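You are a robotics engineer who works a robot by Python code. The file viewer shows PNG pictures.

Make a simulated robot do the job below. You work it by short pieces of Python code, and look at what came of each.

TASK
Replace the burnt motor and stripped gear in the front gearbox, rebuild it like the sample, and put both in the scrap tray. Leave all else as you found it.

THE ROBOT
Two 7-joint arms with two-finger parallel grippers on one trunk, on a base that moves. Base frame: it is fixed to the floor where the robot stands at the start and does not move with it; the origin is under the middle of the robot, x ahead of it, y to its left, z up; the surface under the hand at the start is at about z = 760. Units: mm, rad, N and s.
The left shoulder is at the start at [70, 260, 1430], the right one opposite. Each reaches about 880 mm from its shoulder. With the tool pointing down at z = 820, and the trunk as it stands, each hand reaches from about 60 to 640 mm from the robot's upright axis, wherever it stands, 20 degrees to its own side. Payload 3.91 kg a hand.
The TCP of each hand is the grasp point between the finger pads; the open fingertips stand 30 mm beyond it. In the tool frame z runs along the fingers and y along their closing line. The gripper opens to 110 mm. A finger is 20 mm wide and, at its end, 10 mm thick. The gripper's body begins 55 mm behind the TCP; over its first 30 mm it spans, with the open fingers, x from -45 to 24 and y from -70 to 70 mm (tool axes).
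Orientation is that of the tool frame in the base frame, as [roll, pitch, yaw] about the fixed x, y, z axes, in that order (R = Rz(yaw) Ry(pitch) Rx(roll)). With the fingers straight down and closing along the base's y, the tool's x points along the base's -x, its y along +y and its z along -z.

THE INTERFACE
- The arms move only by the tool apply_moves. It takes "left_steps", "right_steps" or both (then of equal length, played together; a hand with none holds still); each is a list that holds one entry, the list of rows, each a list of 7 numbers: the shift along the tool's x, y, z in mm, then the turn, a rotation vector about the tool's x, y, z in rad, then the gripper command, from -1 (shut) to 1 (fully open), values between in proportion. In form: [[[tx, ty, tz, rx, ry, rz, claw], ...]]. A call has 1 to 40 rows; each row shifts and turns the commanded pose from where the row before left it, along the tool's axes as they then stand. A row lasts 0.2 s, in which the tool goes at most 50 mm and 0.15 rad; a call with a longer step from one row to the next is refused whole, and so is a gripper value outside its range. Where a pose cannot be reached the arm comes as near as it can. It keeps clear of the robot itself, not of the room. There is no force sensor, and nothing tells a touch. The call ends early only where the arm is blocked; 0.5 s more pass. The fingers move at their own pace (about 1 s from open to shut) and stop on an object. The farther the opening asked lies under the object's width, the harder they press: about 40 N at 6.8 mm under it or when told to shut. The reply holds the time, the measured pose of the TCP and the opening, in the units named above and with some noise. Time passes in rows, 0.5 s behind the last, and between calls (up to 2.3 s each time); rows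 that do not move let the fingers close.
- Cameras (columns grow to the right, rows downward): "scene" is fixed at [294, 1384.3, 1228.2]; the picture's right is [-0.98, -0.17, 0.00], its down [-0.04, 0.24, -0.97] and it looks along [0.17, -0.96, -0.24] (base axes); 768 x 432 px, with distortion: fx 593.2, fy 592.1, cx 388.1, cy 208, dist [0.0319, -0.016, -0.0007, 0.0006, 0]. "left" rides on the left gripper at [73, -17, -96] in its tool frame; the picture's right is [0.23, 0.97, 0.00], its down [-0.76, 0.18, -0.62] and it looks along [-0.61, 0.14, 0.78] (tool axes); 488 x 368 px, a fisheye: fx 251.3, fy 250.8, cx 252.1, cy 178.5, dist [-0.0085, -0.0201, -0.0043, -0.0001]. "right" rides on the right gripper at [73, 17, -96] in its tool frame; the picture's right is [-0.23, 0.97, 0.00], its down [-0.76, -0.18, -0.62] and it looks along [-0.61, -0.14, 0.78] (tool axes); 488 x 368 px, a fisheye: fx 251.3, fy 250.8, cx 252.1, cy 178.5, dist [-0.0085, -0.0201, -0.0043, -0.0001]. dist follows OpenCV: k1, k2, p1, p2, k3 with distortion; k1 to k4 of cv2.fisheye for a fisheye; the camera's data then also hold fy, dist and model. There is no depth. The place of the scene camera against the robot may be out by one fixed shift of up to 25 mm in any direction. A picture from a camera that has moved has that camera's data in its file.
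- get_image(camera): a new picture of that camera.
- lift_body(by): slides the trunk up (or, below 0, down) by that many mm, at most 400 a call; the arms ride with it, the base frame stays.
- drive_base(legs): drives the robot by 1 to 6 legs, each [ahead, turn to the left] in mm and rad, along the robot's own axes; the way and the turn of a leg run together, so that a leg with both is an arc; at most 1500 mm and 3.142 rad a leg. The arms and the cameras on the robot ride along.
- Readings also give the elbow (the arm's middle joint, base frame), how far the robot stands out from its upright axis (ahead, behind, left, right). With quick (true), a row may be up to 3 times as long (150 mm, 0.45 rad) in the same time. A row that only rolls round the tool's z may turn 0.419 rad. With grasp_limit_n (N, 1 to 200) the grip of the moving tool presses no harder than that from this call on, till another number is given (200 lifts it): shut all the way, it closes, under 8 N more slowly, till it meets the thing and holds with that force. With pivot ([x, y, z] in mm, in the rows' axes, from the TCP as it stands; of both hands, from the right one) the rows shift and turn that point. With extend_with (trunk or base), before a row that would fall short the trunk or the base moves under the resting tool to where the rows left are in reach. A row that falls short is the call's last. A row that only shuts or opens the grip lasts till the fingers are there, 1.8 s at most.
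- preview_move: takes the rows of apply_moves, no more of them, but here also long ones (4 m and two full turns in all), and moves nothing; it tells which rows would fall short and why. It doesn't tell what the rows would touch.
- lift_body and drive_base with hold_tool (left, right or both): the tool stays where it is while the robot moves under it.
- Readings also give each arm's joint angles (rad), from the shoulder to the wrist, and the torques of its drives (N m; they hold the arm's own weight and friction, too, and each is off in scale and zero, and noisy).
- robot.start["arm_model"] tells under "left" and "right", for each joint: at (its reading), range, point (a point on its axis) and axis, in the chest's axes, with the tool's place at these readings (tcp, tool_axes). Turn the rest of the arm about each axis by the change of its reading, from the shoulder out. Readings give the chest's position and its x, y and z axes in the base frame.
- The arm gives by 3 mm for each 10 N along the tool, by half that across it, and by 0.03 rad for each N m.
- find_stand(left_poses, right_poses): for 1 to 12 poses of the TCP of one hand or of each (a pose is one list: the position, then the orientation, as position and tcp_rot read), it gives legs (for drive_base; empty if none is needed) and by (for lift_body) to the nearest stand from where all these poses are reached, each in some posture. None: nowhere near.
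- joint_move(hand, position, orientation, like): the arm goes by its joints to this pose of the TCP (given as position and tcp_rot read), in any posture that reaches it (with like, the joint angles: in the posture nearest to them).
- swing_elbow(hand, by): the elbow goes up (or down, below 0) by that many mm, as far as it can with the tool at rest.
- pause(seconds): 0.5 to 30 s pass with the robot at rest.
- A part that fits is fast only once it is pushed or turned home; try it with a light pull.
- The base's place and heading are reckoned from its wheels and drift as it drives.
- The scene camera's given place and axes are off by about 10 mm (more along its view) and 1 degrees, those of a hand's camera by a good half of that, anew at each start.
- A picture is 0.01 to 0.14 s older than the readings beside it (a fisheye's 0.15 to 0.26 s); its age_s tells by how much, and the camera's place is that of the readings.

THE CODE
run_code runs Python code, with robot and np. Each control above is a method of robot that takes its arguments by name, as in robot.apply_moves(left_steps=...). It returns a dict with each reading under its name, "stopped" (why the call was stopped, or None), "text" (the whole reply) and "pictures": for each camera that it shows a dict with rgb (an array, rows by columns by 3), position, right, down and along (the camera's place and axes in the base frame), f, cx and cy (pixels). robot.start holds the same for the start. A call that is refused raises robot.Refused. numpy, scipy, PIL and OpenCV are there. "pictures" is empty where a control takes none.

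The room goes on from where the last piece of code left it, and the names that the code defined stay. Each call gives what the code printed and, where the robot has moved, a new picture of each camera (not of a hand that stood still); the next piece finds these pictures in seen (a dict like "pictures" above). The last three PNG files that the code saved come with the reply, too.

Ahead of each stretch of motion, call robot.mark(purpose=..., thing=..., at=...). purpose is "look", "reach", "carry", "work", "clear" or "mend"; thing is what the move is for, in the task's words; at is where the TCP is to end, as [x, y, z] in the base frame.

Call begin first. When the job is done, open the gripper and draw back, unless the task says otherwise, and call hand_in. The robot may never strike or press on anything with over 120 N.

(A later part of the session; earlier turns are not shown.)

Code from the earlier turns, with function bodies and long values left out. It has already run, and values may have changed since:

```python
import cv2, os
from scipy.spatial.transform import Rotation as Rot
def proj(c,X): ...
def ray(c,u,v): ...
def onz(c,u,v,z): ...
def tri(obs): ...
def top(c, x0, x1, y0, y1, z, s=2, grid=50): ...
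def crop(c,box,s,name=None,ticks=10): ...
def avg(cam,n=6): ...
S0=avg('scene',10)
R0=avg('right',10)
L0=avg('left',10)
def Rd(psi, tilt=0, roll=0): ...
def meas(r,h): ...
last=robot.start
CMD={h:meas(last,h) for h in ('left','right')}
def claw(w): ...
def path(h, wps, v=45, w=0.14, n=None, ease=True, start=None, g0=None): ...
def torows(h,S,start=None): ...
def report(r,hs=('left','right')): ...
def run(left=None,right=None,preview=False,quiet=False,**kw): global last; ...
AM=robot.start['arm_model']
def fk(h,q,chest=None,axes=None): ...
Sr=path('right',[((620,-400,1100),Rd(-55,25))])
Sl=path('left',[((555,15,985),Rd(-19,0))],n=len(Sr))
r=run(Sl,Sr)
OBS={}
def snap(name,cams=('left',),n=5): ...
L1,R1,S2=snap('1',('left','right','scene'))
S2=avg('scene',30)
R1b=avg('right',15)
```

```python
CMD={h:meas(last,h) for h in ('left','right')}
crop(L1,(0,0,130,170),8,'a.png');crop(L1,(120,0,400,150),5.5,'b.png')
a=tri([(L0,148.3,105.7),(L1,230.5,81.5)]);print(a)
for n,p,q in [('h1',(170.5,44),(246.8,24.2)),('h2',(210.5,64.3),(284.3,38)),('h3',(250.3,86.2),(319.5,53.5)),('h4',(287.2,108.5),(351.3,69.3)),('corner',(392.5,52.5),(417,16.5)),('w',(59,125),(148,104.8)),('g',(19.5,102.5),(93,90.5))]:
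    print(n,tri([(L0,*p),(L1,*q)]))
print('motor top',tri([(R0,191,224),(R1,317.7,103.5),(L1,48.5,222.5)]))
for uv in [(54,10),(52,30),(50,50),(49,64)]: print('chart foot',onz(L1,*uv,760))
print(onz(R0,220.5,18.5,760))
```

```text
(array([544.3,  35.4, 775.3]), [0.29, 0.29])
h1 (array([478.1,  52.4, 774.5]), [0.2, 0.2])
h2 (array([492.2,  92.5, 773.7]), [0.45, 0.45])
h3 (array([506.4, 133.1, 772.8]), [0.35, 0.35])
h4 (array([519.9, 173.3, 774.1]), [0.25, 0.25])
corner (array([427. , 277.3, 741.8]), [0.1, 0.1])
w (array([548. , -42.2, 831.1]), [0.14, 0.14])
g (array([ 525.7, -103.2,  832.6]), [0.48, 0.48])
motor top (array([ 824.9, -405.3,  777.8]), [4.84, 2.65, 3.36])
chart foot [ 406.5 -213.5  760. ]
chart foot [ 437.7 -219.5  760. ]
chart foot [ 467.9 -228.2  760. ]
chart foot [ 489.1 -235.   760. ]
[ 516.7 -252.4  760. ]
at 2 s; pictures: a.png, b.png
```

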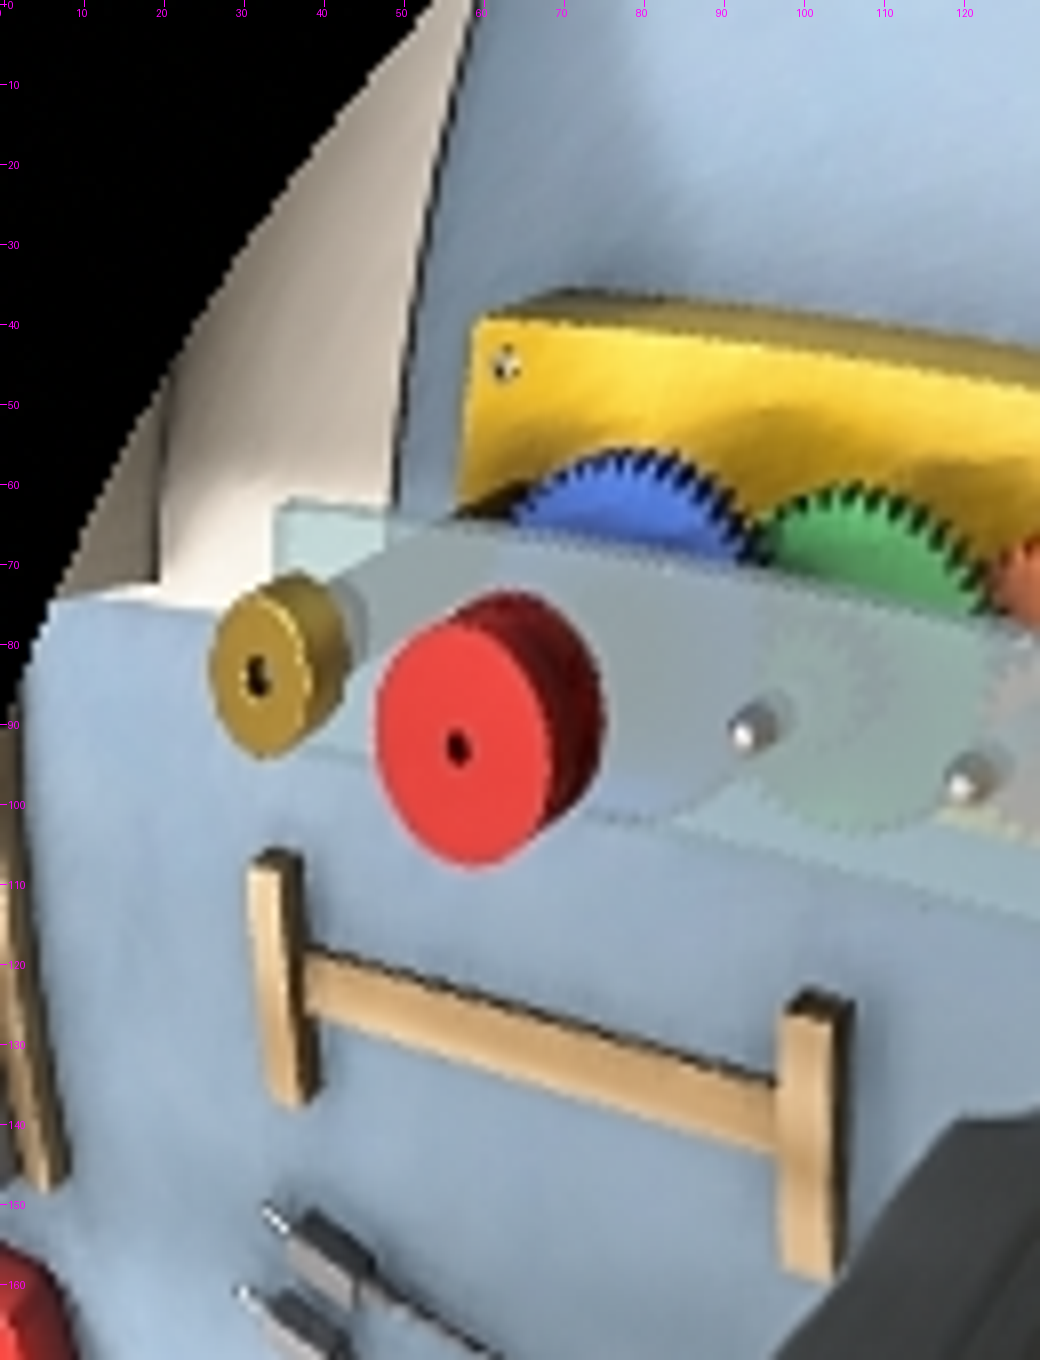

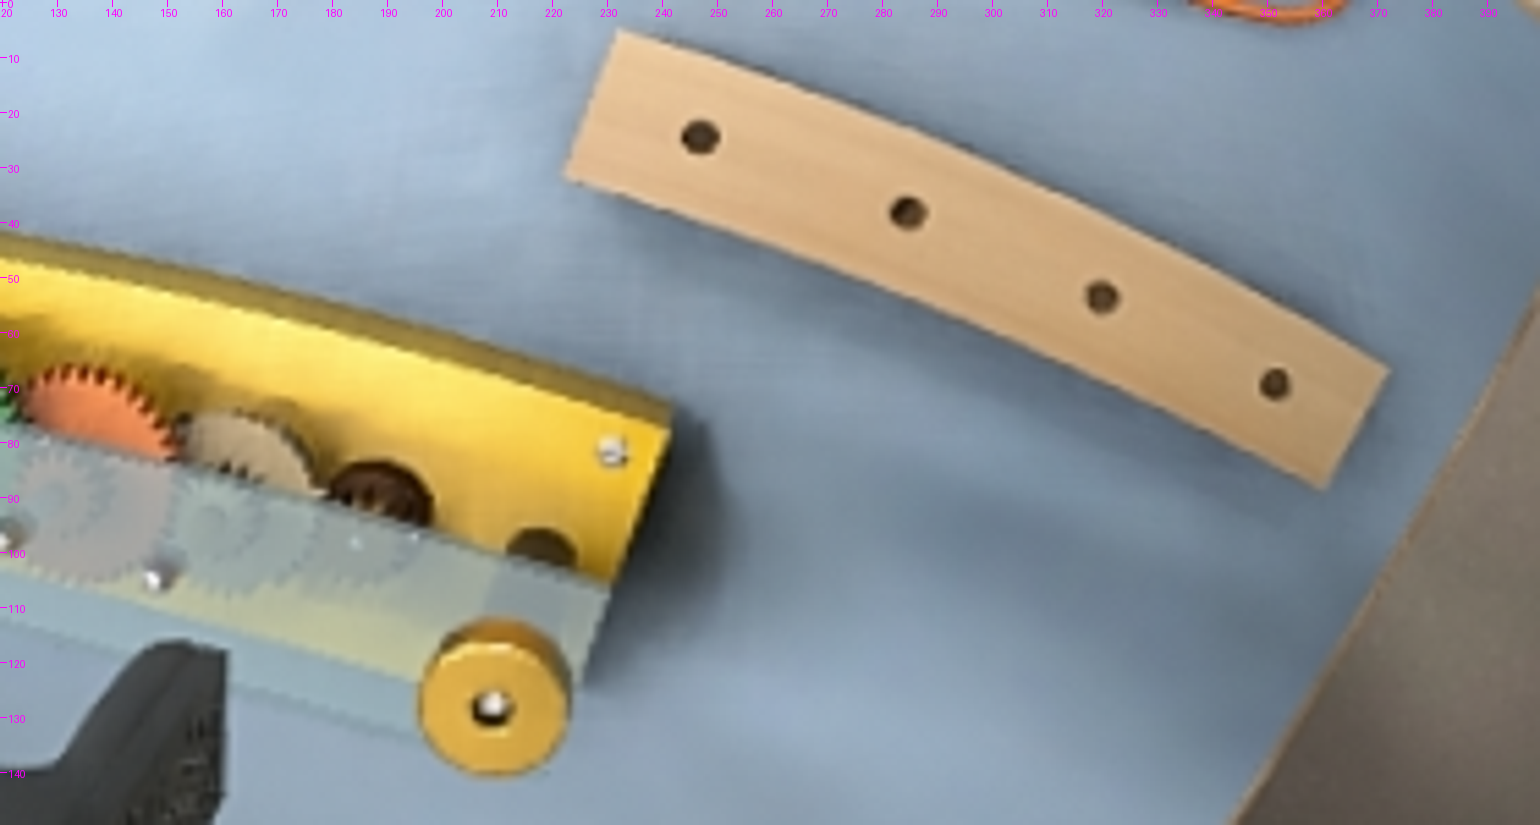

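```python
from scipy.optimize import least_squares
PSI=-19.3
def uvz(p,psi=None):
    a=np.radians(PSI if psi is None else psi);p=np.asarray(p,float)
    return np.stack([p[...,0]*np.cos(a)+p[...,1]*np.sin(a),-p[...,0]*np.sin(a)+p[...,1]*np.cos(a),p[...,2]],-1)
def xyz(q,psi=None): return uvz(q,-(PSI if psi is None else psi))
nutL=onz(L1,209,128,845);nutR=onz(L1,31.8,84,845);red=onz(L1,56.7,92.8,853)
print('nutL',nutL,uvz(nutL),'nutR',nutR,uvz(nutR),'red',red,uvz(red))
pts=[([478.1,52.4,774],(403.1,258.2)),([492.2,92.5,774],(394.9,263.1)),([506.4,133.1,774],(386.1,268.8)),([519.9,173.3,774],(376.9,274.1)),([544.3,35.4,775.3],(377.4,253.9)),(nutL,(368.8,225.9)),(red,(400.4,208.5)),(nutR,(409,208.3)),(onz(L1,417,16.5,750),(411.5,305)),([824.9,-405.3,783],(321,205))]
def modcam(c,x):
    d=dict(c);R=Rot.from_rotvec(x[3:6]);d['position']=c['position']+x[:3]
    for k in ('right','down','along'): d[k]=R.apply(c[k])
    return d
def f(x):
    c=modcam(S2,x);return np.r_[np.concatenate([(proj(c,p)-q)/0.7 for p,q in pts]),x[:3]/15,x[3:]/0.017]
s=least_squares(f,np.zeros(6),x_scale=[1,1,1,.001,.001,.001]);print(s.x[:3],np.degrees(s.x[3:]),s.fun)
SC=modcam(S2,s.x);SCx=s.x
def onv(c,u,v,vv):
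    o,w=ray(c,u,v);o=uvz(o);w=uvz(w);return o+w*(vv-o[1])/w[1]
for n,q in dict(chartFL=(465.5,241),chartFR=(513.5,208.5),gear=(517,193),corner=(411.5,305),far=(593.5,164.5),leftback=(195,259)).items(): print(n,uvz(onz(SC,*q,751)))
print('chart top',onv(SC,418,141,-74),onv(SC,465.5,241,-74))
print('gear R',uvz(onz(R1b,0,117,758)),uvz(tri([(SC,517,190),(R1b,0,118)])[0]))
for q in [(209,82),(241,122),(186,151),(152,124)]: print('tray',uvz(onz(R1,*q,775)))
for q in [(170,171),(340,103),(470,57)]: print('back edge',uvz(onz(R1,*q,750)))
print('motor',uvz([824.9,-405.3,778]))
for q in [(34,105.5),(36,137),(102,125),(101,158.5)]: print('H',uvz(onz(L1,*q,762)))
```

```text
nutL [568.1  20.  845. ] [529.6 206.7 845. ] nutR [ 497.  -187.8  845. ] [531.1 -13.  845. ] red [ 514.  -138.5  853. ] [530.9  39.2 853. ]
[-19.1  27.8  10.5] [-0.2  0.3  0.2] [ 0.1  0.7 -0.2  0.8 -0.4  0.2 -0.3  0.5  0.6  0.7  1.2 -0.9  0.9 -0.3
  1.1 -1.6 -0.8 -0.9 -2.1  0.7 -1.3  1.9  0.7 -0.2  0.3  0.2]
chartFL [387.1 -78.6 751. ]
chartFR [ 390.8 -521.   751. ]
gear [ 457.7 -772.1  751. ]
corner [310.6 401.9 751. ]
far [  336.  -1609.2   751. ]
leftback [920.9 414.6 751. ]
chart top [ 539.3  -74.  1023.7] [385.3 -74.  752.5]
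gear R [ 438.7 -783.9  758. ] [ 449.9 -753.5  771.4]
tray [ 774.3 -253.3  775. ]
tray [ 883.5 -259.6  775. ]
tray [ 888.8 -409.2  775. ]
tray [ 784.7 -409.7  775. ]
back edge [ 944.9 -526.6  750. ]
back edge [958.6 -73.  750. ]
back edge [950.6 268.6 750. ]
motor [ 912.5 -109.9  778. ]
H [615.1 -96.7 762. ]
H [678.6 -99.2 762. ]
H [616.6  52.9 762. ]
H [678.6  51.7 762. ]
at 2 s; pictures: none, as the robot has not moved
```

```python
def toolcam(c):
    p,R=c['meas'];d=dict(c);d['position']=R.inv().apply(c['position']-p)
    for k in ('right','down','along'): d[k]=R.inv().apply(c[k])
    return d
TL=toolcam(L1);TR=toolcam(R1)
print(TL['position'],TR['position'],np.round(TL['along']*1000),np.round(TL['right']*1000))
for q in [(85,206),(407,250),(250,240)]: print('L body edge',onz(TL,*q,-55))
for q in [(160.5,117.5),(160.3,145),(339,154),(329,176)]: print('L tip',onz(TL,*q,30))
for q in [(93,262),(415,223)]: print('R body edge',onz(TR,*q,-55))
for q in [(160.5,161.5),(172,184),(341,126),(341,152)]: print('R tip',onz(TR,*q,30))
def pose(q,psi,tilt=0,roll=0): return [*map(float,xyz(q)),*map(float,Rd(PSI+psi,tilt,roll).as_euler('xyz'))]
Lp=[pose((531,-13,860),-90),pose((531,-13,900),-45),pose((531,207,860),0),pose((647,-22,795),-90),pose((531,100,830),-90),pose((640,280,782),-90)]
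Rp=[pose((531,170,810),90),pose((531,140,900),90),pose((900,-110,800),0,25),pose((820,-330,820),0,15),pose((450,-780,785),-90),pose((450,-780,860),-90)]
r2=robot.find_stand(left_poses=Lp,right_poses=Rp);print(r2['text'])
crop(S2,(340,40,440,215),6,'a.png');crop(S0,(340,70,440,245),6,'b.png')
```

```text
[ 74.1 -17.3 -95.1] [ 73.2  14.8 -94.8] [-606.  141.  783.] [227. 974.  -0.]
L body edge [ 23.4 -52.2 -55. ]
L body edge [ 24.9  47.8 -55. ]
L body edge [ 23.  -6. -55.]
L tip [  8.5 -55.1  30. ]
L tip [-10.1 -54.5  30. ]
L tip [ 8.2 53.  30. ]
L tip [-9.3 53.6 30. ]
R body edge [ 17. -59. -55.]
R body edge [ 15.5  50.  -55. ]
R tip [  3.  -61.1  30. ]
R tip [-15.9 -61.2  30. ]
R tip [ 2.5 50.4 30. ]
R tip [-15.5  49.8  30. ]
legs: [[0.0, -0.785], [212.1, 0.0], [0.0, 0.785]]
by: -400.0
at 2 s; pictures: scene, a.png, b.png
```

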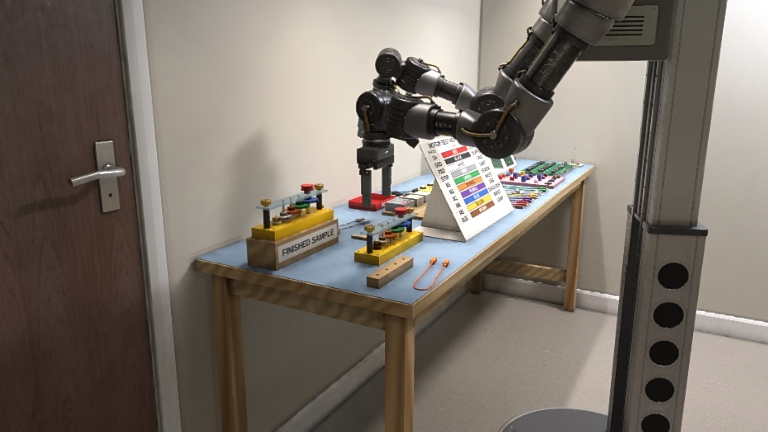

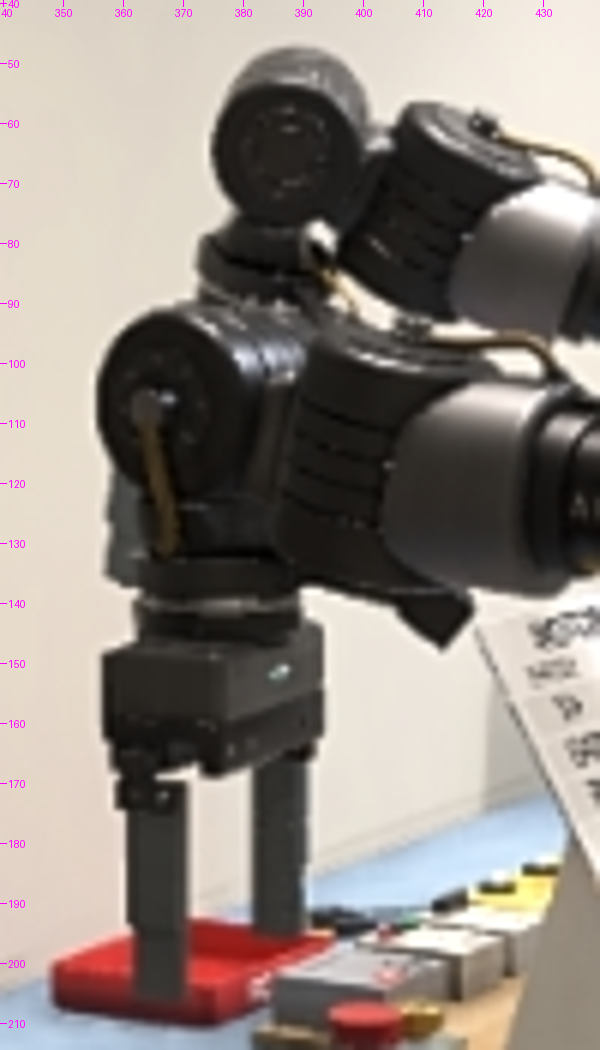

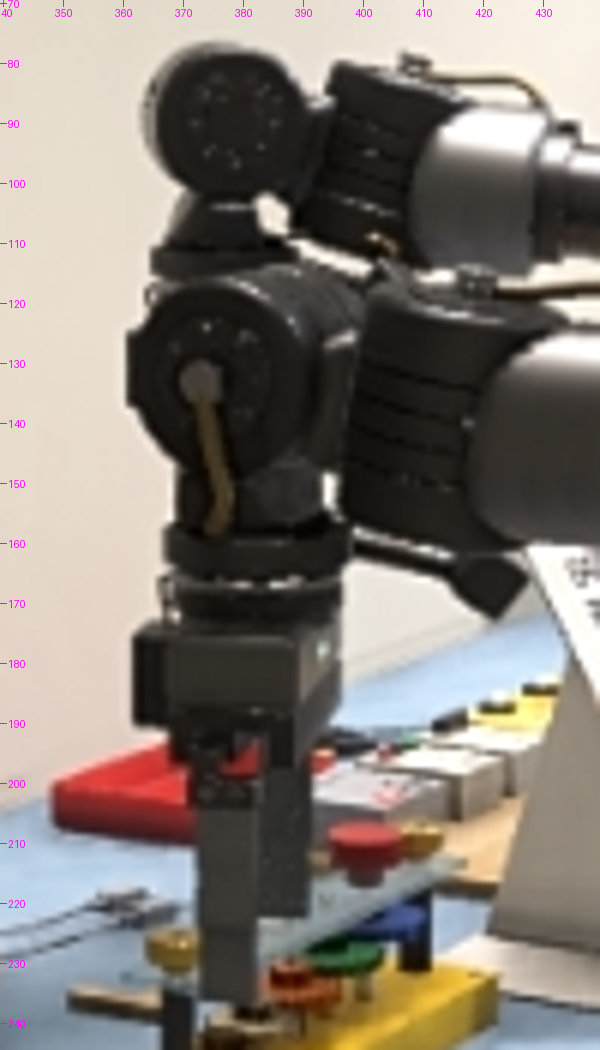

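```python
def ik(h,p,R,chest,axes,q0,elb=None):
    lo=np.array(AM[h]['range'])[:,0]+.03;hi=np.array(AM[h]['range'])[:,1]-.03
    Rm=R.as_matrix();q0=np.clip(q0,lo+.01,hi-.01)
    def f(q):
        P,Rt=fk(h,q,chest,axes)
        return np.r_[P[-1]-p,200*Rot.from_matrix(Rt@Rm.T).as_rotvec(),0.5*(q[1]-(0.25 if elb is None else elb)),0.1*(q[2]),0.2*q[4]]
    s=least_squares(f,q0,bounds=(lo,hi),max_nfev=60)
    return s.x,np.linalg.norm(s.fun[:6])
def chartdist(Q):
    # distance of table-frame points to the chart's sheet
    a=np.array([386,751.]);b=np.array([539,1024.]);d=b-a
    t=np.clip(((Q[:,[0,2]]-a)@d)/(d@d),0,1);e=Q[:,[0,2]]-(a+t[:,None]*d)
    dv=np.maximum(0,np.maximum(Q[:,1]+74,-521-Q[:,1]))
    return np.sqrt((e**2).sum(1)+dv**2)
def clear(P):
    Q=uvz(P);out=[]
    for i,j,rad in [(1,3,62),(3,4,55),(4,5,48),(5,6,45)]:
        out.append((chartdist(Q[i]+np.linspace(0,1,12)[:,None]*(Q[j]-Q[i]))-rad).min())
    return min(out)
T_L=[('nutR',(531,-13,860),-90,0),('nutL',(531,207,860),-90,0),('H',(647,-22,795),-90,0),('park',(640,280,782),-90,0),('parkF',(440,60,782),-90,0)]
T_R=[('seat',(531,170,810),90,0),('seatup',(531,140,900),90,0),('motor',(900,-110,800),0,20),('tray',(815,-320,810),0,15),('gear',(450,-780,785),-90,0)]
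def evalstand(ub,vb,hd,dz):
    a=np.radians(PSI+hd);ax=[[np.cos(a),np.sin(a),0],[-np.sin(a),np.cos(a),0],[0,0,1]];ch=xyz([ub,vb,1430.6-dz])
    s=f'{ub,vb,hd,dz}\n'
    for h,T in (('left',T_L),('right',T_R)):
        for n,q,psi,t in T:
            qq,e=ik(h,xyz(q),Rd(PSI+psi,t),ch,ax,np.array([.4,.2,0,1.3,0,-1.6,0]))
            P,_=fk(h,qq,ch,ax)
            s+=f'  {h[0]} {n} e={e:.0f} clr={clear(P):.0f} q={np.round(qq,2).tolist()} elb={uvz(P[3])}\n'
    print(s)
evalstand(240,-60,0,60);evalstand(260,-60,0,0);evalstand(240,-90,0,100)
```

```text
(240, -60, 0, 60)
  l nutR e=0 clr=16 q=[-0.03, 0.08, -0.83, 1.94, 0.12, -1.86, -0.85] elb=[320.1 207.6 991.2]
  l nutL e=0 clr=228 q=[-0.3, 0.13, -0.16, 2.14, 0.31, -1.83, -1.68] elb=[ 228.7  245.7 1002.6]
  l H e=0 clr=58 q=[0.14, -0.09, -0.57, 1.45, -0.02, -1.61, -0.97] elb=[ 387.6  149.  1002.6]
  l park e=0 clr=256 q=[-0.0, 0.0, 0.22, 1.61, 0.07, -1.61, -1.86] elb=[338.2 207.4 992.2]
  l parkF e=0 clr=93 q=[-0.28, 0.28, -0.75, 1.95, -0.09, -1.55, -0.69] elb=[ 227.8  284.2 1009.6]
  r seat e=32 clr=19 q=[0.26, -0.37, -1.13, 1.1, -0.33, -1.41, -0.08] elb=[ 409.6 -156.7 1042.9]
  r seatup e=14 clr=51 q=[0.23, -0.37, -1.18, 1.4, 0.25, -1.79, -0.6] elb=[ 399.1 -156.  1040.2]
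  r motor e=0 clr=65 q=[0.82, -0.21, -0.62, 0.32, -0.16, -0.81, 0.76] elb=[ 594.  -222.3 1138.8]
  r tray e=0 clr=-45 q=[0.32, 0.07, -0.04, 1.26, -0.29, -1.31, 0.32] elb=[ 459.5 -345.8 1022.8]
  r gear e=0 clr=81 q=[0.13, 0.38, 1.25, 1.08, 0.05, -1.48, 0.25] elb=[ 363.  -487.2 1034. ]

(260, -60, 0, 0)
  l nutR e=0 clr=16 q=[-0.09, 0.1, -0.82, 1.8, 0.02, -1.67, -0.77] elb=[ 317.9  213.8 1051.5]
  l nutL e=0 clr=226 q=[-0.37, 0.04, -0.08, 1.99, 0.27, -1.62, -1.75] elb=[ 222.4  214.5 1066.8]
  l H e=0 clr=69 q=[0.14, -0.06, -0.6, 1.27, -0.2, -1.42, -0.77] elb=[ 407.7  159.7 1061.3]
  l park e=0 clr=275 q=[-0.03, 0.03, 0.25, 1.44, -0.24, -1.41, -1.59] elb=[ 347.1  219.8 1051.9]
  l parkF e=0 clr=93 q=[-0.27, 0.3, -0.86, 1.75, 0.07, -1.35, -0.74] elb=[ 252.4  288.2 1069.5]
  r seat e=36 clr=24 q=[0.27, -0.37, -1.22, 0.92, -0.33, -1.21, -0.0] elb=[ 431.8 -155.7 1104.1]
  r seatup e=9 clr=56 q=[0.18, -0.37, -1.12, 1.24, -0.07, -1.62, -0.34] elb=[ 404.6 -156.8 1096.3]
  r motor e=17 clr=103 q=[0.76, -0.26, -0.53, 0.18, -0.0, -0.62, 0.58] elb=[ 598.5 -209.2 1186.5]
  r tray e=0 clr=-19 q=[0.31, 0.13, -0.17, 1.1, -0.31, -1.11, 0.44] elb=[ 473.8 -364.2 1082.2]
  r gear e=0 clr=99 q=[0.12, 0.43, 1.29, 0.8, 0.01, -1.25, 0.24] elb=[ 379.2 -505.4 1103.1]

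(240, -90, 0, 100)
  l nutR e=3 clr=17 q=[-0.08, 0.07, -0.69, 2.1, 0.0, -1.98, -0.88] elb=[301.7 177.  951.2]
  l nutL e=0 clr=220 q=[-0.28, 0.15, -0.07, 2.24, 0.32, -1.97, -1.76] elb=[236.1 224.6 962.2]
  l H e=0 clr=48 q=[0.12, -0.05, -0.57, 1.63, 0.14, -1.75, -1.14] elb=[380.8 136.1 959.3]
  l park e=0 clr=237 q=[0.01, 0.04, 0.23, 1.71, 0.23, -1.73, -2.03] elb=[343.5 192.5 953.2]
  l parkF e=0 clr=93 q=[-0.38, 0.26, -0.59, 2.11, -0.1, -1.65, -0.83] elb=[195.1 251.3 978. ]
  r seat e=52 clr=6 q=[0.24, -0.37, -1.17, 1.22, -0.25, -1.47, -0.12] elb=[ 403.7 -186.2 1001.4]
  r seatup e=38 clr=35 q=[0.27, -0.37, -1.26, 1.5, 0.33, -1.83, -0.59] elb=[ 409.4 -185.2 1003.6]
  r motor e=0 clr=21 q=[0.79, -0.19, -0.68, 0.56, -0.26, -1.0, 0.91] elb=[ 589.1 -261.  1089.6]
  r tray e=0 clr=-50 q=[0.32, 0.02, -0.07, 1.4, -0.18, -1.45, 0.25] elb=[ 457.7 -354.5  981.1]
  r gear e=0 clr=66 q=[0.09, 0.28, 1.22, 1.36, 0.07, -1.66, 0.26] elb=[ 353.7 -484.3  978.3]
at 2 s; pictures: none, as the robot has not moved
```

```python
def jac(h,q,ch,ax):
    m=AM[h];R=np.eye(3);t=np.zeros(3);pts=[];axs=[]
    for i in range(7):
        p=np.array(m['point'][i]);a=np.array(m['axis'][i]);a=a/np.linalg.norm(a)
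        pts.append(R@p+t);axs.append(R@a)
        Ri=cv2.Rodrigues(a*(q[i]-m['at'][i]))[0]
        t=t+R@(p-Ri@p);R=R@Ri
    tcp=R@np.array(m['tcp'])+t;A=np.array(ax).T
    J=np.array([np.r_[A@np.cross(a,tcp-p),A@a] for p,a in zip(pts,axs)]).T
    return np.array(pts+[tcp])@A.T+np.array(ch),A@R@np.array(m['tool_axes']).T,J
def track(h,q,S,ch=None,ax=None):
    ch=last['chest position'] if ch is None else ch;ax=last['chest axes'] if ax is None else ax
    q=np.array(q,float);rg=np.array(AM[h]['range']);out=[]
    W=np.diag([1,1,1,300,300,300.])
    for p,R,g in S:
        Rm=R.as_matrix()
        for it in range(12):
            P,Rt,J=jac(h,q,ch,ax)
            e=W@np.r_[p-P[-1],cv2.Rodrigues(Rm@Rt.T)[0].ravel()]
            if np.linalg.norm(e)<0.2: break
            e=e*min(1,25/np.linalg.norm(e));Jw=W@J
            for k in range(3):
                dq=Jw.T@np.linalg.solve(Jw@Jw.T+25*np.eye(6),e)
                bad=((q+dq<rg[:,0]+.02)&(dq<0))|((q+dq>rg[:,1]-.02)&(dq>0))
                if not bad.any(): break
                Jw=Jw.copy();Jw[:,bad]=0
            q=q+dq
        out.append((q.copy(),P,np.linalg.norm(e)))
    return out
for h,S in (('left',Sl),('right',Sr)):
    o=track(h,robot.start[h+'_joint angles'],S[:6]);print(h,np.round(o[-1][0],3).tolist(),last[h+'_joint angles'],o[-1][1][3],last[h+'_elbow'],S[5][0])
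def postures(h,p,R,ch,ax):
    out=[]
    rg=np.array(AM[h]['range']);Rm=R.as_matrix()
    for q3 in np.arange(-1.8,1.81,.3):
        q=np.array([.3,.3,q3,1.3,0,-1.5,0]);
        for it in range(60):
            P,Rt,J=jac(h,q,ch,ax);e=np.r_[p-P[-1],300*cv2.Rodrigues(Rm@Rt.T)[0].ravel()]
            if np.linalg.norm(e)<.3: break
            J=J.copy();J[3:]*=300;J[:,2]=0
            e*=min(1,100/np.linalg.norm(e));q=np.clip(q+J.T@np.linalg.solve(J@J.T+25*np.eye(6),e),rg[:,0]+.03,rg[:,1]-.03)
        else: continue
        out.append((q,P))
    return out
def standof(ub,vb,hd,dz):
    a=np.radians(PSI+hd);return xyz([ub,vb,1430.6-dz]),[[np.cos(a),np.sin(a),0],[-np.sin(a),np.cos(a),0],[0,0,1]]
def evalstand(ub,vb,hd,dz,TL=T_L,TR=T_R):
    ch,ax=standof(ub,vb,hd,dz);print((ub,vb,hd,dz))
    for h,T in (('left',TL),('right',TR)):
        for n,q,psi,t in T:
            o=postures(h,xyz(q),Rd(PSI+psi,t),ch,ax)
            print('  ',h[0],n,' '.join(f'({q[1]:.2f},{q[2]:.1f}):{clear(P):.0f}' for q,P in o))
T_R=[('seat',(531,170,810),45,0),('seatup',(531,140,900),45,0),('motor',(900,-110,800),0,20),('tray',(815,-310,800),0,5),('gear',(450,-780,785),-90,0),('gear20',(450,-770,785),-90,15)]
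evalstand(250,20,0,0,T_L,T_R);evalstand(250,20,0,70,T_L,T_R)
```

```text
left [0.454, -0.194, -0.351, 1.308, -0.055, -1.8, 0.224] [0.443, -0.183, -0.354, 1.316, -0.044, -1.794, 0.234] [ 258.2  176.1 1111.6] [256.0, 179.7, 1110.7] [541.   52.9 961.6]
right [0.529, 0.17, -0.041, 1.551, -0.154, -1.863, 0.766] [0.531, 0.173, -0.047, 1.555, -0.14, -1.862, 0.756] [ 285.  -323.5 1124.2] [283.6, -325.7, 1124.8] [ 610.5 -346.8 1063. ]
(250, 20, 0, 0)
   l nutR (-0.06,-1.2):16 (-0.05,-0.9):16 (-0.18,-0.6):16
   l nutL (0.29,-0.9):212 (0.21,-0.6):234 (0.09,-0.3):234 (-0.06,0.0):234 (-0.24,0.3):234
   l H (-0.17,-1.5):78 (-0.15,-1.2):78 (-0.15,-0.9):78 (-0.36,-0.6):13
   l park (0.51,-0.9):324 (0.42,-0.6):324 (0.30,-0.3):324 (-0.06,0.0):274 (-0.30,0.3):215
   l parkF (0.18,-1.5):93 (-0.27,-0.6):93
   r seat (-0.32,-1.2):33
   r seatup (-0.22,-1.2):74 (-0.25,-0.9):59
   r motor 
   r tray (0.36,-1.2):116 (0.35,-0.9):98 (0.33,-0.6):75 (0.28,-0.3):47 (0.16,0.0):16 (-0.04,0.3):22 (-0.12,0.6):57 (-0.15,0.9):87 (-0.15,1.2):110 (-0.14,1.5):128 (-0.12,1.8):145
   r gear 
   r gear20 (1.00,-1.5):118 (0.97,-1.2):117 (0.90,-0.9):112 (0.75,0.6):133 (0.64,0.9):116 (0.56,1.2):81 (0.58,1.5):65 (0.67,1.8):78
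(250, 20, 0, 70)
   l nutR (0.00,-1.5):16 (0.00,-1.2):16 (-0.07,-0.9):16 (-0.22,-0.6):16
   l nutL (0.50,-1.2):234 (0.42,-0.9):234 (0.28,-0.6):234 (0.08,-0.3):234 (-0.15,0.0):234
   l H (-0.20,-0.6):78
   l park (0.08,-0.3):258 (-0.00,0.0):299 (-0.08,0.3):300
   l parkF (0.19,-1.5):93 (0.23,-1.2):93 (0.17,-0.9):93 (0.01,-0.6):93
   r seat (-0.33,-1.2):62 (-0.33,-0.9):22
   r seatup (-0.22,-1.2):38 (-0.30,-0.9):55
   r motor (0.10,-1.2):77 (0.09,-0.9):43 (0.04,-0.6):2 (-0.11,-0.3):-26 (-0.27,0.0):-12
   r tray (0.43,-0.6):20 (0.35,-0.3):-7 (-0.11,0.3):-32 (-0.25,0.9):40
   r gear (0.92,0.9):150 (0.74,1.2):121 (0.85,1.5):103
   r gear20 (0.66,0.9):137 (0.45,1.2):64 (0.47,1.5):15 (0.55,1.8):18
at 2 s; pictures: none, as the robot has not moved
```

```python
def postures(h,p,R,ch,ax,q3s=np.arange(-1.8,1.81,.3)):
    out=[]
    rg=np.array(AM[h]['range']);Rm=R.as_matrix()
    for q3 in q3s:
      for q0 in ([.3,.3,q3,1.3,0,-1.5,0],[.1,-.1,q3,1.5,0,-1.5,-1],[.1,.5,q3,1.,0,-1.2,1]):
        q=np.array(q0);ok=False
        for it in range(50):
            P,Rt,J=jac(h,q,ch,ax);e=np.r_[p-P[-1],300*cv2.Rodrigues(Rm@Rt.T)[0].ravel()]
            if np.linalg.norm(e)<.3: ok=True;break
            J=J.copy();J[3:]*=300;J[:,2]=0
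            e*=min(1,100/np.linalg.norm(e));q=np.clip(q+J.T@np.linalg.solve(J@J.T+25*np.eye(6),e),rg[:,0]+.03,rg[:,1]-.03)
        if ok: out.append((q,P));break
    return out
def evalstand(ub,vb,hd,dz,TL=T_L,TR=T_R):
    ch,ax=standof(ub,vb,hd,dz);print((ub,vb,hd,dz))
    for h,T in (('left',TL),('right',TR)):
        for n,q,psi,t in T:
            o=postures(h,xyz(q),Rd(PSI+psi,t),ch,ax,np.arange(-1.8,1.3,.3))
            print('  ',h[0],n,' '.join(f'({q[1]:.2f},{q[2]:.1f},{q[5]:.1f}):{clear(P):.0f}' for q,P in o))
T_L=[('nutR',(531,-13,860),-90,0),('nutL',(531,207,860),-90,0),('H',(647,-22,790),-90,0),('blueup',(531,39,900),-90,0)]
T_R=[('seat',(531,170,810),90,15),('seatup',(531,140,880),90,15),('motor',(905,-110,800),10,15),('tray',(815,-310,800),0,15),('gear',(450,-772,785),-90,15)]
evalstand(230,-30,19,0,T_L,T_R);evalstand(260,0,10,0,T_L,T_R)
```

```text
(230, -30, 19, 0)
   l nutR (-0.16,-0.9,-1.6):16
   l nutL (0.32,-1.8,-0.6):234 (0.34,-1.5,-0.7):234 (0.09,-0.9,-1.7):179 (0.06,-0.6,-1.7):222 (-0.02,-0.3,-1.7):234 (-0.15,0.0,-1.7):234
   l H 
   l blueup (-0.04,-1.2,-1.8):69 (-0.07,-0.9,-1.8):69 (-0.19,-0.6,-1.8):69 (-0.36,-0.3,-1.9):69
   r seat (-0.08,-1.8,-0.6):59 (-0.04,-1.5,-0.8):23 (-0.04,-1.2,-1.0):-13 (-0.09,-0.9,-1.1):-12 (-0.31,-0.6,-1.2):69
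   r seatup (0.02,-1.8,-0.7):103 (0.05,-1.5,-0.9):69
   r motor (0.26,-1.8,-0.1):176 (0.27,-1.5,-0.3):162 (0.28,-1.2,-0.4):146 (0.27,-0.9,-0.6):125 (0.24,-0.6,-0.8):98 (0.17,-0.3,-0.9):66 (0.04,0.0,-1.0):43 (-0.09,0.3,-0.9):51 (-0.16,0.6,-0.8):76 (-0.19,0.9,-0.6):101 (-0.19,1.2,-0.4):123
   r tray (0.83,-1.8,-0.4):156 (0.84,-1.5,-0.4):140 (0.83,-1.2,-0.5):119 (0.78,-0.9,-0.6):93 (0.71,-0.6,-0.7):63 (0.60,-0.3,-0.8):31 (0.45,0.0,-1.0):-2 (0.24,0.3,-1.1):-29 (-0.01,0.6,-1.2):-33 (-0.16,0.9,-1.1):-3 (-0.21,1.2,-0.9):32
   r gear (1.11,-1.8,0.1):125 (1.12,-1.5,0.1):128 (1.03,-0.6,0.1):135 (0.96,-0.3,0.0):138 (0.89,0.0,-0.1):142 (0.81,0.3,-0.2):146 (0.72,0.6,-0.4):148 (0.64,0.9,-0.5):145 (0.54,1.2,-0.7):131
(260, 0, 10, 0)
   l nutR (-0.09,-1.2,-1.7):16 (-0.10,-0.9,-1.7):16
   l nutL (0.42,-1.8,-0.8):234 (0.45,-1.5,-0.8):234 (0.23,-0.9,-1.7):206 (0.16,-0.6,-1.7):234 (0.05,-0.3,-1.7):234 (-0.11,0.0,-1.7):234
   l H (-0.35,-1.8,-0.5):80 (-0.31,-1.5,-0.7):80 (-0.27,-1.2,-1.0):80 (-0.25,-0.9,-1.2):79
   l blueup (0.04,-1.5,-1.9):69 (0.06,-1.2,-1.8):69 (-0.00,-0.9,-1.8):69 (-0.13,-0.6,-1.8):69 (-0.32,-0.3,-1.9):69
   r seat (-0.13,-1.8,-0.7):45 (-0.09,-1.5,-0.9):7 (-0.08,-1.2,-1.0):-23 (-0.15,-0.9,-1.2):17
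   r seatup 
   r motor (0.13,-1.8,-0.1):167 (0.14,-1.5,-0.3):155 (0.16,-1.2,-0.5):140 (0.16,-0.9,-0.6):117 (0.13,-0.6,-0.8):88 (0.05,-0.3,-0.9):58 (-0.08,0.0,-0.9):46 (-0.19,0.3,-0.8):64 (-0.25,0.6,-0.7):90 (-0.27,0.9,-0.5):113 (-0.27,1.2,-0.4):131
   r tray (0.73,-1.8,-0.4):146 (0.74,-1.5,-0.4):127 (0.73,-1.2,-0.5):102 (0.68,-0.9,-0.6):75 (0.61,-0.6,-0.7):45 (0.50,-0.3,-0.9):14 (0.34,0.0,-1.0):-14 (0.12,0.3,-1.1):-36 (-0.12,0.6,-1.1):-22 (-0.23,0.9,-1.0):15 (-0.27,1.2,-0.9):50
   r gear (1.11,-1.8,0.2):124 (1.07,-0.9,0.1):128 (1.02,-0.6,0.1):131 (0.97,-0.3,-0.0):134 (0.90,0.0,-0.1):137 (0.84,0.3,-0.3):140 (0.77,0.6,-0.4):140 (0.68,0.9,-0.6):134 (0.58,1.2,-0.8):113
at 2 s; pictures: none, as the robot has not moved
```

```python
T_L=[('nutR',(531,-13,860),-90,0),('nutL',(531,207,860),-90,0),('H',(647,-22,790),-90,0),('blueup',(531,39,900),-90,0),('park',(625,280,782),-90,0),('motor',(905,-110,795),-20,15),('tray',(805,-295,795),-45,15),('hand',(350,-200,782),0,0)]
T_R=[('gear',(450,-772,785),-50,0),('gear',(450,-772,785),-50,10),('hand',(350,-200,782),0,0)]
evalstand(215,-125,-30,0,T_L,T_R)
ub,vb,hd=215,-125,-30
q=last['left_joint angles']
for k in range(11):
    ch,ax=standof(0,0,19.3+(hd-19.3)*k/10,0);o=track('left',q,[(*CMD['left'],1)],ch,ax);q=o[-1][0]
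print(np.round(q,2).tolist(),o[-1][2])
for k in range(11):
    ch,ax=standof(ub*k/10,vb*k/10,hd,0);o=track('left',q,[(*CMD['left'],1)],ch,ax);q=o[-1][0]
print(np.round(q,2).tolist(),o[-1][2],uvz(o[-1][1]))
```

```text
(215, -125, -30, 0)
   l nutR (0.75,-1.8,-0.9):16 (0.77,-1.5,-1.0):16 (0.75,-1.2,-1.0):16 (0.29,-0.6,-1.6):16 (0.15,-0.3,-1.6):16 (0.00,0.0,-1.6):16 (-0.15,0.3,-1.6):16 (-0.30,0.6,-1.6):16
   l nutL (1.31,-1.8,-0.7):234 (1.32,-1.5,-0.7):234 (1.30,-1.2,-0.7):234 (1.27,-0.9,-0.7):234 (1.20,-0.6,-0.7):234 (1.07,-0.3,-0.7):234 (0.87,0.0,-0.8):234 (0.59,0.3,-0.9):234 (0.32,0.6,-1.0):234 (-0.27,0.9,-1.6):146
   l H (0.73,-1.8,-0.6):80 (0.75,-1.5,-0.7):80 (0.73,-1.2,-0.7):80 (0.68,-0.9,-0.8):80 (0.59,-0.6,-1.0):80 (0.45,-0.3,-1.1):80 (0.27,0.0,-1.3):80
   l blueup (0.92,-1.8,-1.0):69 (0.93,-1.5,-1.0):69 (0.91,-1.2,-1.0):69 (0.47,-0.6,-1.7):69 (0.27,-0.3,-1.7):69 (0.04,0.0,-1.6):69 (-0.20,0.3,-1.6):69
   l park (1.21,-1.8,-0.2):320 (1.22,-1.5,-0.3):320 (1.20,-1.2,-0.3):320 (1.16,-0.9,-0.3):320 (1.09,-0.6,-0.3):320 (0.98,-0.3,-0.4):320 (0.82,0.0,-0.5):320 (0.64,0.3,-0.7):320 (0.44,0.6,-0.9):314 (0.26,0.9,-1.1):271
   l motor (0.41,-1.8,-0.1):212 (0.42,-1.5,-0.3):204 (0.42,-1.2,-0.4):190 (0.40,-0.9,-0.5):175 (0.36,-0.6,-0.7):154 (0.29,-0.3,-0.8):125 (0.17,0.0,-1.0):84 (0.02,0.3,-1.0):48 (-0.09,0.6,-0.9):54 (-0.14,0.9,-0.7):81 (-0.15,1.2,-0.5):107
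   l tray (0.07,-1.8,-0.2):150 (0.09,-1.5,-0.3):141 (0.10,-1.2,-0.5):124 (0.09,-0.9,-0.7):102 (0.05,-0.6,-0.8):71 (-0.04,-0.3,-0.9):38 (-0.18,0.0,-0.9):26 (-0.29,0.3,-0.8):37 (-0.35,0.6,-0.7):57
   l hand (0.03,-1.8,-1.1):0 (0.04,-1.2,-1.4):68 (-0.17,-0.9,-1.1):68 (-0.36,-0.6,-0.9):68
   r gear (0.40,-0.3,-0.8):207 (0.35,0.0,-1.0):207 (0.21,0.3,-1.2):166 (0.10,0.6,-1.0):131 (0.12,0.9,-0.8):143
   r gear (0.59,-1.8,-0.1):189 (0.60,-1.5,-0.2):189 (0.59,-1.2,-0.3):189 (0.56,-0.9,-0.5):188 (0.52,-0.6,-0.6):188 (0.45,-0.3,-0.8):189 (0.35,0.0,-1.0):189 (0.18,0.3,-1.1):160 (0.02,0.6,-1.0):119 (-0.04,0.9,-0.9):111 (-0.06,1.2,-0.7):116
   r hand (0.02,-1.8,-1.1):63 (0.09,-1.5,-1.2):68 (0.02,-1.2,-1.3):68 (-0.18,-0.9,-1.1):68 (-0.37,-0.6,-0.9):68
[-0.11, 0.04, 0.53, 2.04, 0.22, -1.98, -0.07] 0.011784430129855403
[-0.39, -0.29, 1.05, 2.31, 0.59, -1.92, -0.97] 0.004093671152709702 [[ 369.3    2.7 1430.7]
 [ 405.5   65.4 1430.7]
 [ 353.6   57.4 1330.1]
 [ 254.9   55.2 1082.3]
 [ 456.9  167.8 1119. ]
 [ 489.7  232.9 1145.6]
 [ 489.7  233.1 1090.6]
 [ 489.6  233.6  955.6]]
at 2 s; pictures: none, as the robot has not moved
```

```python
ub,vb,hd=220,-125,-30
chB,axB=standof(ub,vb,hd,0);AB=np.array(axB)
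def toRobot(qt,psi,t=0):
    p=xyz(qt);pr=AB@(p-np.r_[chB[:2],0]);return pr,Rd(psi-hd,t)
pL,RL=toRobot((531,120,935),-90);print(pL)
Sl=path('left',[((440,200,950),Rd(-25),None),(pL,RL,claw(60))])
o=track('left',last['left_joint angles'],Sl)
for q,P,e in o: print(np.round(q,2).tolist(),P[3],round(e,1))
def sim(h,q,start,wps,ch,ax,every=False):
    cur=start
    for w in wps:
        tgt=(xyz(w[0]),Rd(PSI+w[1],w[2] if len(w)>2 else 0))
        o=track(h,q,path(h,[tgt],start=cur,ease=False),ch,ax);cur=tgt;q=o[-1][0]
        print(w,np.round(q,2).tolist(),'clr',round(min(clear(P) for _,P,_ in o)),'e',round(max(e for _,_,e in o),1),'elb',uvz(o[-1][1][3]))
    return q
job=[((531,39,865),-90),((531,39,900),-90),((600,280,800),-90),((531,207,860),-90),((531,207,860),-190),((531,207,860),-90),((531,207,860),0),((531,-13,860),-90),((531,-13,860),-190),((531,-13,860),-90),((531,-13,860),0),((531,97,860),-90),((647,-22,790),-90),((531,141,890),-90),((660,0,880),-60,10),((805,-295,795),-45,15),((905,-110,795),-20,15),((660,50,880),-60,15),((531,170,810),-90,15),((450,60,890),-50),((350,-200,785),-20),((450,60,890),-50),((531,141,890),-90)]
qq=sim('left',o[-1][0],(xyz((531,120,935)),Rd(PSI-90)),job,chB,axB)
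```

```text
[146.8 367.7 935. ]
[0.4, -0.16, -0.33, 1.39, -0.06, -1.82, 0.2] [ 241.2  189.6 1099.1] 0.0
[0.31, -0.12, -0.27, 1.53, -0.1, -1.87, 0.11] [ 212.9  205.7 1083. ] 0.0
[0.23, -0.09, -0.2, 1.66, -0.14, -1.9, 0.0] [ 184.6  218.2 1071. ] 0.0
[0.15, -0.08, -0.12, 1.77, -0.17, -1.93, -0.12] [ 157.   227.2 1062.5] 0.0
[0.07, -0.07, -0.04, 1.87, -0.19, -1.95, -0.25] [ 125.7  231.5 1056.1] 0.0
[-0.03, -0.08, 0.03, 1.98, -0.2, -1.95, -0.38] [  88.7  231.5 1052.5] 0.0
[-0.13, -0.09, 0.1, 2.08, -0.21, -1.95, -0.54] [  52.1  228.6 1052.7] 0.0
[-0.22, -0.11, 0.18, 2.16, -0.2, -1.93, -0.72] [  16.9  222.5 1056.6] 0.0
[-0.31, -0.15, 0.27, 2.23, -0.17, -1.89, -0.92] [ -15.7  212.5 1063.8] 0.0
[-0.38, -0.19, 0.37, 2.28, -0.11, -1.85, -1.16] [ -43.4  197.9 1073.6] 0.0
[-0.44, -0.25, 0.48, 2.31, -0.01, -1.81, -1.46] [ -63.1  179.2 1084.3] 0.0
[-0.47, -0.31, 0.6, 2.33, 0.13, -1.78, -1.8] [ -71.9  159.  1093.2] 0.0
[-0.47, -0.34, 0.66, 2.34, 0.21, -1.77, -1.99] [ -71.9  150.  1096. ] 0.0
((531, 39, 865), -90) [-0.56, -0.18, 0.28, 2.12, -0.05, -1.53, -1.33] clr 68 e 0.0 elb [ 229.4  101.4 1099. ]
((531, 39, 900), -90) [-0.57, -0.19, 0.29, 2.24, -0.05, -1.64, -1.35] clr 69 e 0.2 elb [ 225.5   97.8 1100.8]
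((600, 280, 800), -90) [-0.02, -0.13, 1.36, 1.6, 0.1, -1.47, -2.51] clr 108 e 0.0 elb [ 401.    49.1 1051.5]
((531, 207, 860), -90) [-0.21, -0.34, 1.07, 2.0, 0.6, -1.61, -2.75] clr 124 e 0.1 elb [ 306.6    7.4 1070.2]
((531, 207, 860), -190) [-0.11, -0.29, 1.55, 1.9, -1.38, -1.49, -2.95] clr 45 e 25.0 elb [ 338.4   17.  1061.1]
((531, 207, 860), -90) [0.16, -0.35, 1.88, 1.98, -0.97, -1.63, -1.93] clr 50 e 20.5 elb [ 402.7  -46.7 1068. ]
((531, 207, 860), 0) [0.1, -0.38, 1.76, 2.0, -0.74, -1.62, -0.48] clr 84 e 0.0 elb [ 381.3  -47.3 1069.3]
((531, -13, 860), -90) [0.7, -0.38, 2.54, 2.13, -1.44, -1.75, -2.03] clr 36 e 25.0 elb [ 530.6 -147.  1139.9]
((531, -13, 860), -190) [0.52, -0.38, 2.11, 1.9, -1.44, -1.96, -2.92] clr 19 e 25.0 elb [ 502.  -121.8 1113.3]
((531, -13, 860), -90) [-0.44, -0.2, 0.39, 2.05, -1.02, -1.58, -0.46] clr 16 e 25.0 elb [ 265.2   76.6 1080.1]
((531, -13, 860), 0) [-0.51, -0.08, 0.16, 2.07, -0.5, -1.55, 0.84] clr 16 e 0.0 elb [ 260.9  122.  1086.4]
((531, 97, 860), -90) [-0.45, -0.38, 0.64, 2.1, 0.11, -1.52, -1.89] clr 25 e 0.2 elb [ 232.2   25.9 1097.9]
((647, -22, 790), -90) [-0.2, -0.06, 0.15, 1.64, 0.21, -1.43, -1.42] clr 20 e 0.2 elb [ 361.2   72.2 1054.3]
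((531, 141, 890), -90) [-0.41, -0.37, 0.74, 2.18, 0.38, -1.64, -2.24] clr 39 e 0.0 elb [ 246.5   26.2 1090.5]
((660, 0, 880), -60, 10) [-0.19, -0.21, 0.37, 1.97, 0.45, -1.61, -1.39] clr 32 e 0.0 elb [ 338.3   27.4 1059.9]
((805, -295, 795), -45, 15) [0.53, -0.29, 0.27, 0.69, 0.44, -0.85, -0.78] clr -32 e 0.0 elb [ 540.6 -127.4 1130.6]
((905, -110, 795), -20, 15) [0.53, -0.09, 0.54, 0.77, 0.41, -0.9, -0.68] clr 32 e 0.0 elb [ 588.8  -56.5 1118.4]
((660, 50, 880), -60, 15) [-0.03, -0.37, 0.82, 1.98, 0.48, -1.64, -1.86] clr -5 e 0.0 elb [ 360.9  -39.6 1069.2]
((531, 170, 810), -90, 15) [0.09, -0.36, 1.53, 1.79, 0.36, -1.66, -2.93] clr 52 e 0.0 elb [ 389.   -43.4 1067.6]
((450, 60, 890), -50) [-0.71, 0.22, -0.43, 2.26, 1.23, -1.44, -1.11] clr 82 e 18.1 elb [ 253.6  237.7 1131. ]
((350, -200, 785), -20) [-0.27, -0.06, -1.09, 1.48, 1.03, -1.26, 0.23] clr 51 e 0.1 elb [ 311.2   64.2 1064.3]
((450, 60, 890), -50) [-0.7, 0.24, -0.46, 2.26, 1.28, -1.44, -1.12] clr 51 e 0.1 elb [ 260.1  241.1 1129.6]
((531, 141, 890), -90) [-0.56, 0.1, 0.09, 2.15, 1.43, -1.7, -2.5] clr 111 e 0.0 elb [ 278.7  187.  1096.1]
at 2 s; pictures: none, as the robot has not moved
```

```python
def post(h,qt,psi,t,ch,ax,q3,q0=None):
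    rg=np.array(AM[h]['range']);Rm=Rd(PSI+psi,t).as_matrix();p=xyz(qt)
    q=np.array(q0 if q0 is not None else [-.2,.6,q3,1.9,0,-1.3,-.5]);q[2]=q3
    for it in range(150):
        P,Rt,J=jac(h,q,ch,ax);e=np.r_[p-P[-1],300*cv2.Rodrigues(Rm@Rt.T)[0].ravel()]
        if np.linalg.norm(e)<.3: break
        J=J.copy();J[3:]*=300;J[:,2]=0
        e*=min(1,40/np.linalg.norm(e));q=np.clip(q+J.T@np.linalg.solve(J@J.T+25*np.eye(6),e),rg[:,0]+.03,rg[:,1]-.03)
    return q,P,np.linalg.norm(e)
for st in [(200,-125,-28,0)]:
    ch,ax=standof(*st)
    for q3 in (-.3,-.7):
        q,P,e=post('left',(531,120,935),-90,0,ch,ax,q3);print(st,q3,np.round(q,2).tolist(),uvz(P[3]),e)
        sim('left',q,(xyz((531,120,935)),Rd(PSI-90)),job,ch,ax)
```

```text
(200, -125, -28, 0) -0.3 [-0.29, 0.92, -0.3, 2.3, -1.44, -0.87, 1.24] [ 489.3  351.4 1196.2] 40.0
((531, 39, 865), -90) [-0.02, 0.76, -0.7, 2.03, -1.4, -1.02, 1.15] clr 68 e 0.2 elb [ 515.2  282.  1143. ]
((531, 39, 900), -90) [0.3, 0.88, -1.12, 2.17, -1.4, -0.94, 1.51] clr 69 e 0.0 elb [ 591.2  272.2 1183.7]
((600, 280, 800), -90) [-0.12, 1.22, -1.03, 1.55, -0.41, -0.33, 0.44] clr 108 e 0.0 elb [ 544.1  378.7 1274.6]
((531, 207, 860), -90) [-0.18, 1.28, -1.05, 1.99, -0.42, -0.67, 0.61] clr 234 e 0.0 elb [ 542.7  389.2 1295.7]
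((531, 207, 860), -190) [-0.07, 1.29, -1.19, 1.99, -0.38, -0.67, -1.12] clr 234 e 0.0 elb [ 552.9  385.3 1298.9]
((531, 207, 860), -90) [-0.18, 1.28, -1.05, 1.99, -0.42, -0.67, 0.61] clr 234 e 0.0 elb [ 542.8  389.2 1295.7]
((531, 207, 860), 0) [-0.28, 1.26, -0.91, 1.98, -0.46, -0.68, 2.16] clr 234 e 0.0 elb [ 531.6  393.  1292. ]
((531, -13, 860), -90) [0.32, 0.72, -1.15, 1.98, -1.35, -0.98, 1.42] clr 16 e 0.2 elb [ 585.1  224.3 1147.1]
((531, -13, 860), -190) [0.46, 0.75, -1.37, 1.99, -1.23, -0.94, -0.27] clr 16 e 0.0 elb [ 615.5  215.4 1166.3]
((531, -13, 860), -90) [0.32, 0.72, -1.14, 1.98, -1.35, -0.98, 1.42] clr 16 e 0.0 elb [ 585.   224.4 1147.1]
((531, -13, 860), 0) [0.22, 0.69, -0.98, 1.97, -1.44, -1.01, 2.95] clr 16 e 0.0 elb [ 561.   227.1 1132.9]
((531, 97, 860), -90) [0.1, 1.04, -1.11, 2.05, -0.85, -0.89, 0.96] clr 25 e 0.0 elb [ 562.3  331.7 1218.9]
((647, -22, 790), -90) [0.4, 0.68, -1.09, 1.49, -1.0, -0.76, 0.84] clr 70 e 0.2 elb [ 603.6  201.2 1149.4]
((531, 141, 890), -90) [0.03, 1.2, -1.09, 2.14, -0.75, -0.84, 0.9] clr 74 e 0.0 elb [ 561.3  366.  1268.8]
((660, 0, 880), -60, 10) [0.33, 0.91, -0.96, 1.87, -1.01, -0.74, 1.45] clr 100 e 0.0 elb [ 603.2  276.3 1197.8]
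((805, -295, 795), -45, 15) [0.84, -0.07, -0.94, 0.16, -0.53, -0.46, 0.87] clr 93 e 0.0 elb [ 616.2 -111.6 1193.1]
((905, -110, 795), -20, 15) [0.87, 0.24, -1.34, 0.26, -0.65, -0.19, 1.54] clr 133 e 0.2 elb [ 670.4  -11.  1195.9]
((660, 50, 880), -60, 15) [0.59, 1.13, -1.55, 1.92, -0.47, -0.59, 1.35] clr 141 e 0.0 elb [ 631.6  313.1 1273.9]
((531, 170, 810), -90, 15) [0.27, 1.2, -1.75, 1.78, 0.04, -0.35, 0.55] clr 154 e 0.0 elb [ 578.6  355.1 1269.4]
((450, 60, 890), -50) [0.46, 0.89, -1.7, 2.25, -0.98, -1.14, 2.21] clr 110 e 0.1 elb [ 612.8  262.8 1195.5]
((350, -200, 785), -20) [0.42, 0.06, -1.66, 1.46, -1.12, -1.11, 2.88] clr 6 e 0.0 elb [ 515.    -5.6 1083. ]
((450, 60, 890), -50) [0.47, 0.89, -1.71, 2.25, -0.97, -1.14, 2.21] clr 6 e 0.0 elb [ 613.7  262.2 1195.9]
((531, 141, 890), -90) [0.47, 1.23, -1.67, 2.14, -0.56, -0.82, 0.96] clr 118 e 0.0 elb [ 605.9  345.5 1289.3]
(200, -125, -28, 0) -0.7 [-0.1, 1.1, -0.7, 2.3, -1.29, -0.87, 1.24] [ 542.9  359.6 1240.7] 0.003847425763339855
((531, 39, 865), -90) [0.03, 0.8, -0.79, 2.04, -1.34, -1.0, 1.18] clr 68 e 0.2 elb [ 529.7  283.3 1151.1]
((531, 39, 900), -90) [0.29, 0.88, -1.12, 2.17, -1.41, -0.94, 1.51] clr 69 e 0.0 elb [ 590.8  272.3 1183.4]
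((600, 280, 800), -90) [-0.12, 1.22, -1.03, 1.55, -0.41, -0.33, 0.44] clr 108 e 0.0 elb [ 543.7  378.8 1274.4]
((531, 207, 860), -90) [-0.18, 1.28, -1.04, 1.99, -0.42, -0.67, 0.61] clr 234 e 0.0 elb [ 542.4  389.4 1295.6]
((531, 207, 860), -190) [-0.07, 1.29, -1.18, 1.99, -0.38, -0.67, -1.12] clr 234 e 0.0 elb [ 552.6  385.4 1298.8]
((531, 207, 860), -90) [-0.18, 1.28, -1.04, 1.99, -0.42, -0.67, 0.61] clr 234 e 0.0 elb [ 542.4  389.4 1295.6]
((531, 207, 860), 0) [-0.28, 1.26, -0.9, 1.98, -0.46, -0.68, 2.16] clr 234 e 0.0 elb [ 531.2  393.1 1291.8]
((531, -13, 860), -90) [0.31, 0.72, -1.14, 1.98, -1.35, -0.98, 1.42] clr 16 e 0.2 elb [ 584.6  224.4 1146.8]
((531, -13, 860), -190) [0.46, 0.75, -1.37, 1.99, -1.23, -0.94, -0.28] clr 16 e 0.0 elb [ 615.1  215.5 1166. ]
((531, -13, 860), -90) [0.31, 0.72, -1.14, 1.98, -1.35, -0.98, 1.42] clr 16 e 0.0 elb [ 584.5  224.5 1146.8]
((531, -13, 860), 0) [0.22, 0.69, -0.98, 1.97, -1.44, -1.01, 2.95] clr 16 e 0.0 elb [ 560.6  227.1 1132.6]
((531, 97, 860), -90) [0.1, 1.04, -1.11, 2.05, -0.85, -0.89, 0.96] clr 25 e 0.0 elb [ 561.8  331.8 1218.7]
((647, -22, 790), -90) [0.4, 0.68, -1.09, 1.49, -1.0, -0.76, 0.84] clr 70 e 0.2 elb [ 603.2  201.3 1149.1]
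((531, 141, 890), -90) [0.02, 1.2, -1.09, 2.14, -0.75, -0.84, 0.9] clr 74 e 0.0 elb [ 561.   366.1 1268.7]
((660, 0, 880), -60, 10) [0.33, 0.91, -0.95, 1.87, -1.01, -0.74, 1.45] clr 100 e 0.0 elb [ 602.8  276.3 1197.4]
((805, -295, 795), -45, 15) [0.84, -0.07, -0.94, 0.16, -0.53, -0.46, 0.87] clr 93 e 0.0 elb [ 616.2 -111.5 1193. ]
((905, -110, 795), -20, 15) [0.87, 0.24, -1.29, 0.26, -0.65, -0.21, 1.5] clr 132 e 0.2 elb [ 670.3   -9.4 1195.2]
((660, 50, 880), -60, 15) [0.58, 1.13, -1.53, 1.92, -0.48, -0.59, 1.35] clr 141 e 0.2 elb [ 630.3  313.8 1272.9]
((531, 170, 810), -90, 15) [0.26, 1.2, -1.74, 1.78, 0.03, -0.35, 0.55] clr 154 e 0.0 elb [ 577.3  355.9 1269.2]
((450, 60, 890), -50) [0.45, 0.9, -1.69, 2.25, -0.99, -1.14, 2.2] clr 110 e 0.1 elb [ 610.9  264.1 1194.8]
((350, -200, 785), -20) [0.41, 0.07, -1.66, 1.46, -1.11, -1.11, 2.87] clr 6 e 0.0 elb [ 513.8   -4.1 1082.2]
((450, 60, 890), -50) [0.46, 0.9, -1.69, 2.25, -0.98, -1.14, 2.21] clr 6 e 0.0 elb [ 611.7  263.6 1195.1]
((531, 141, 890), -90) [0.45, 1.23, -1.65, 2.14, -0.57, -0.82, 0.96] clr 118 e 0.0 elb [ 604.6  346.3 1288.7]
at 2 s; pictures: none, as the robot has not moved
```

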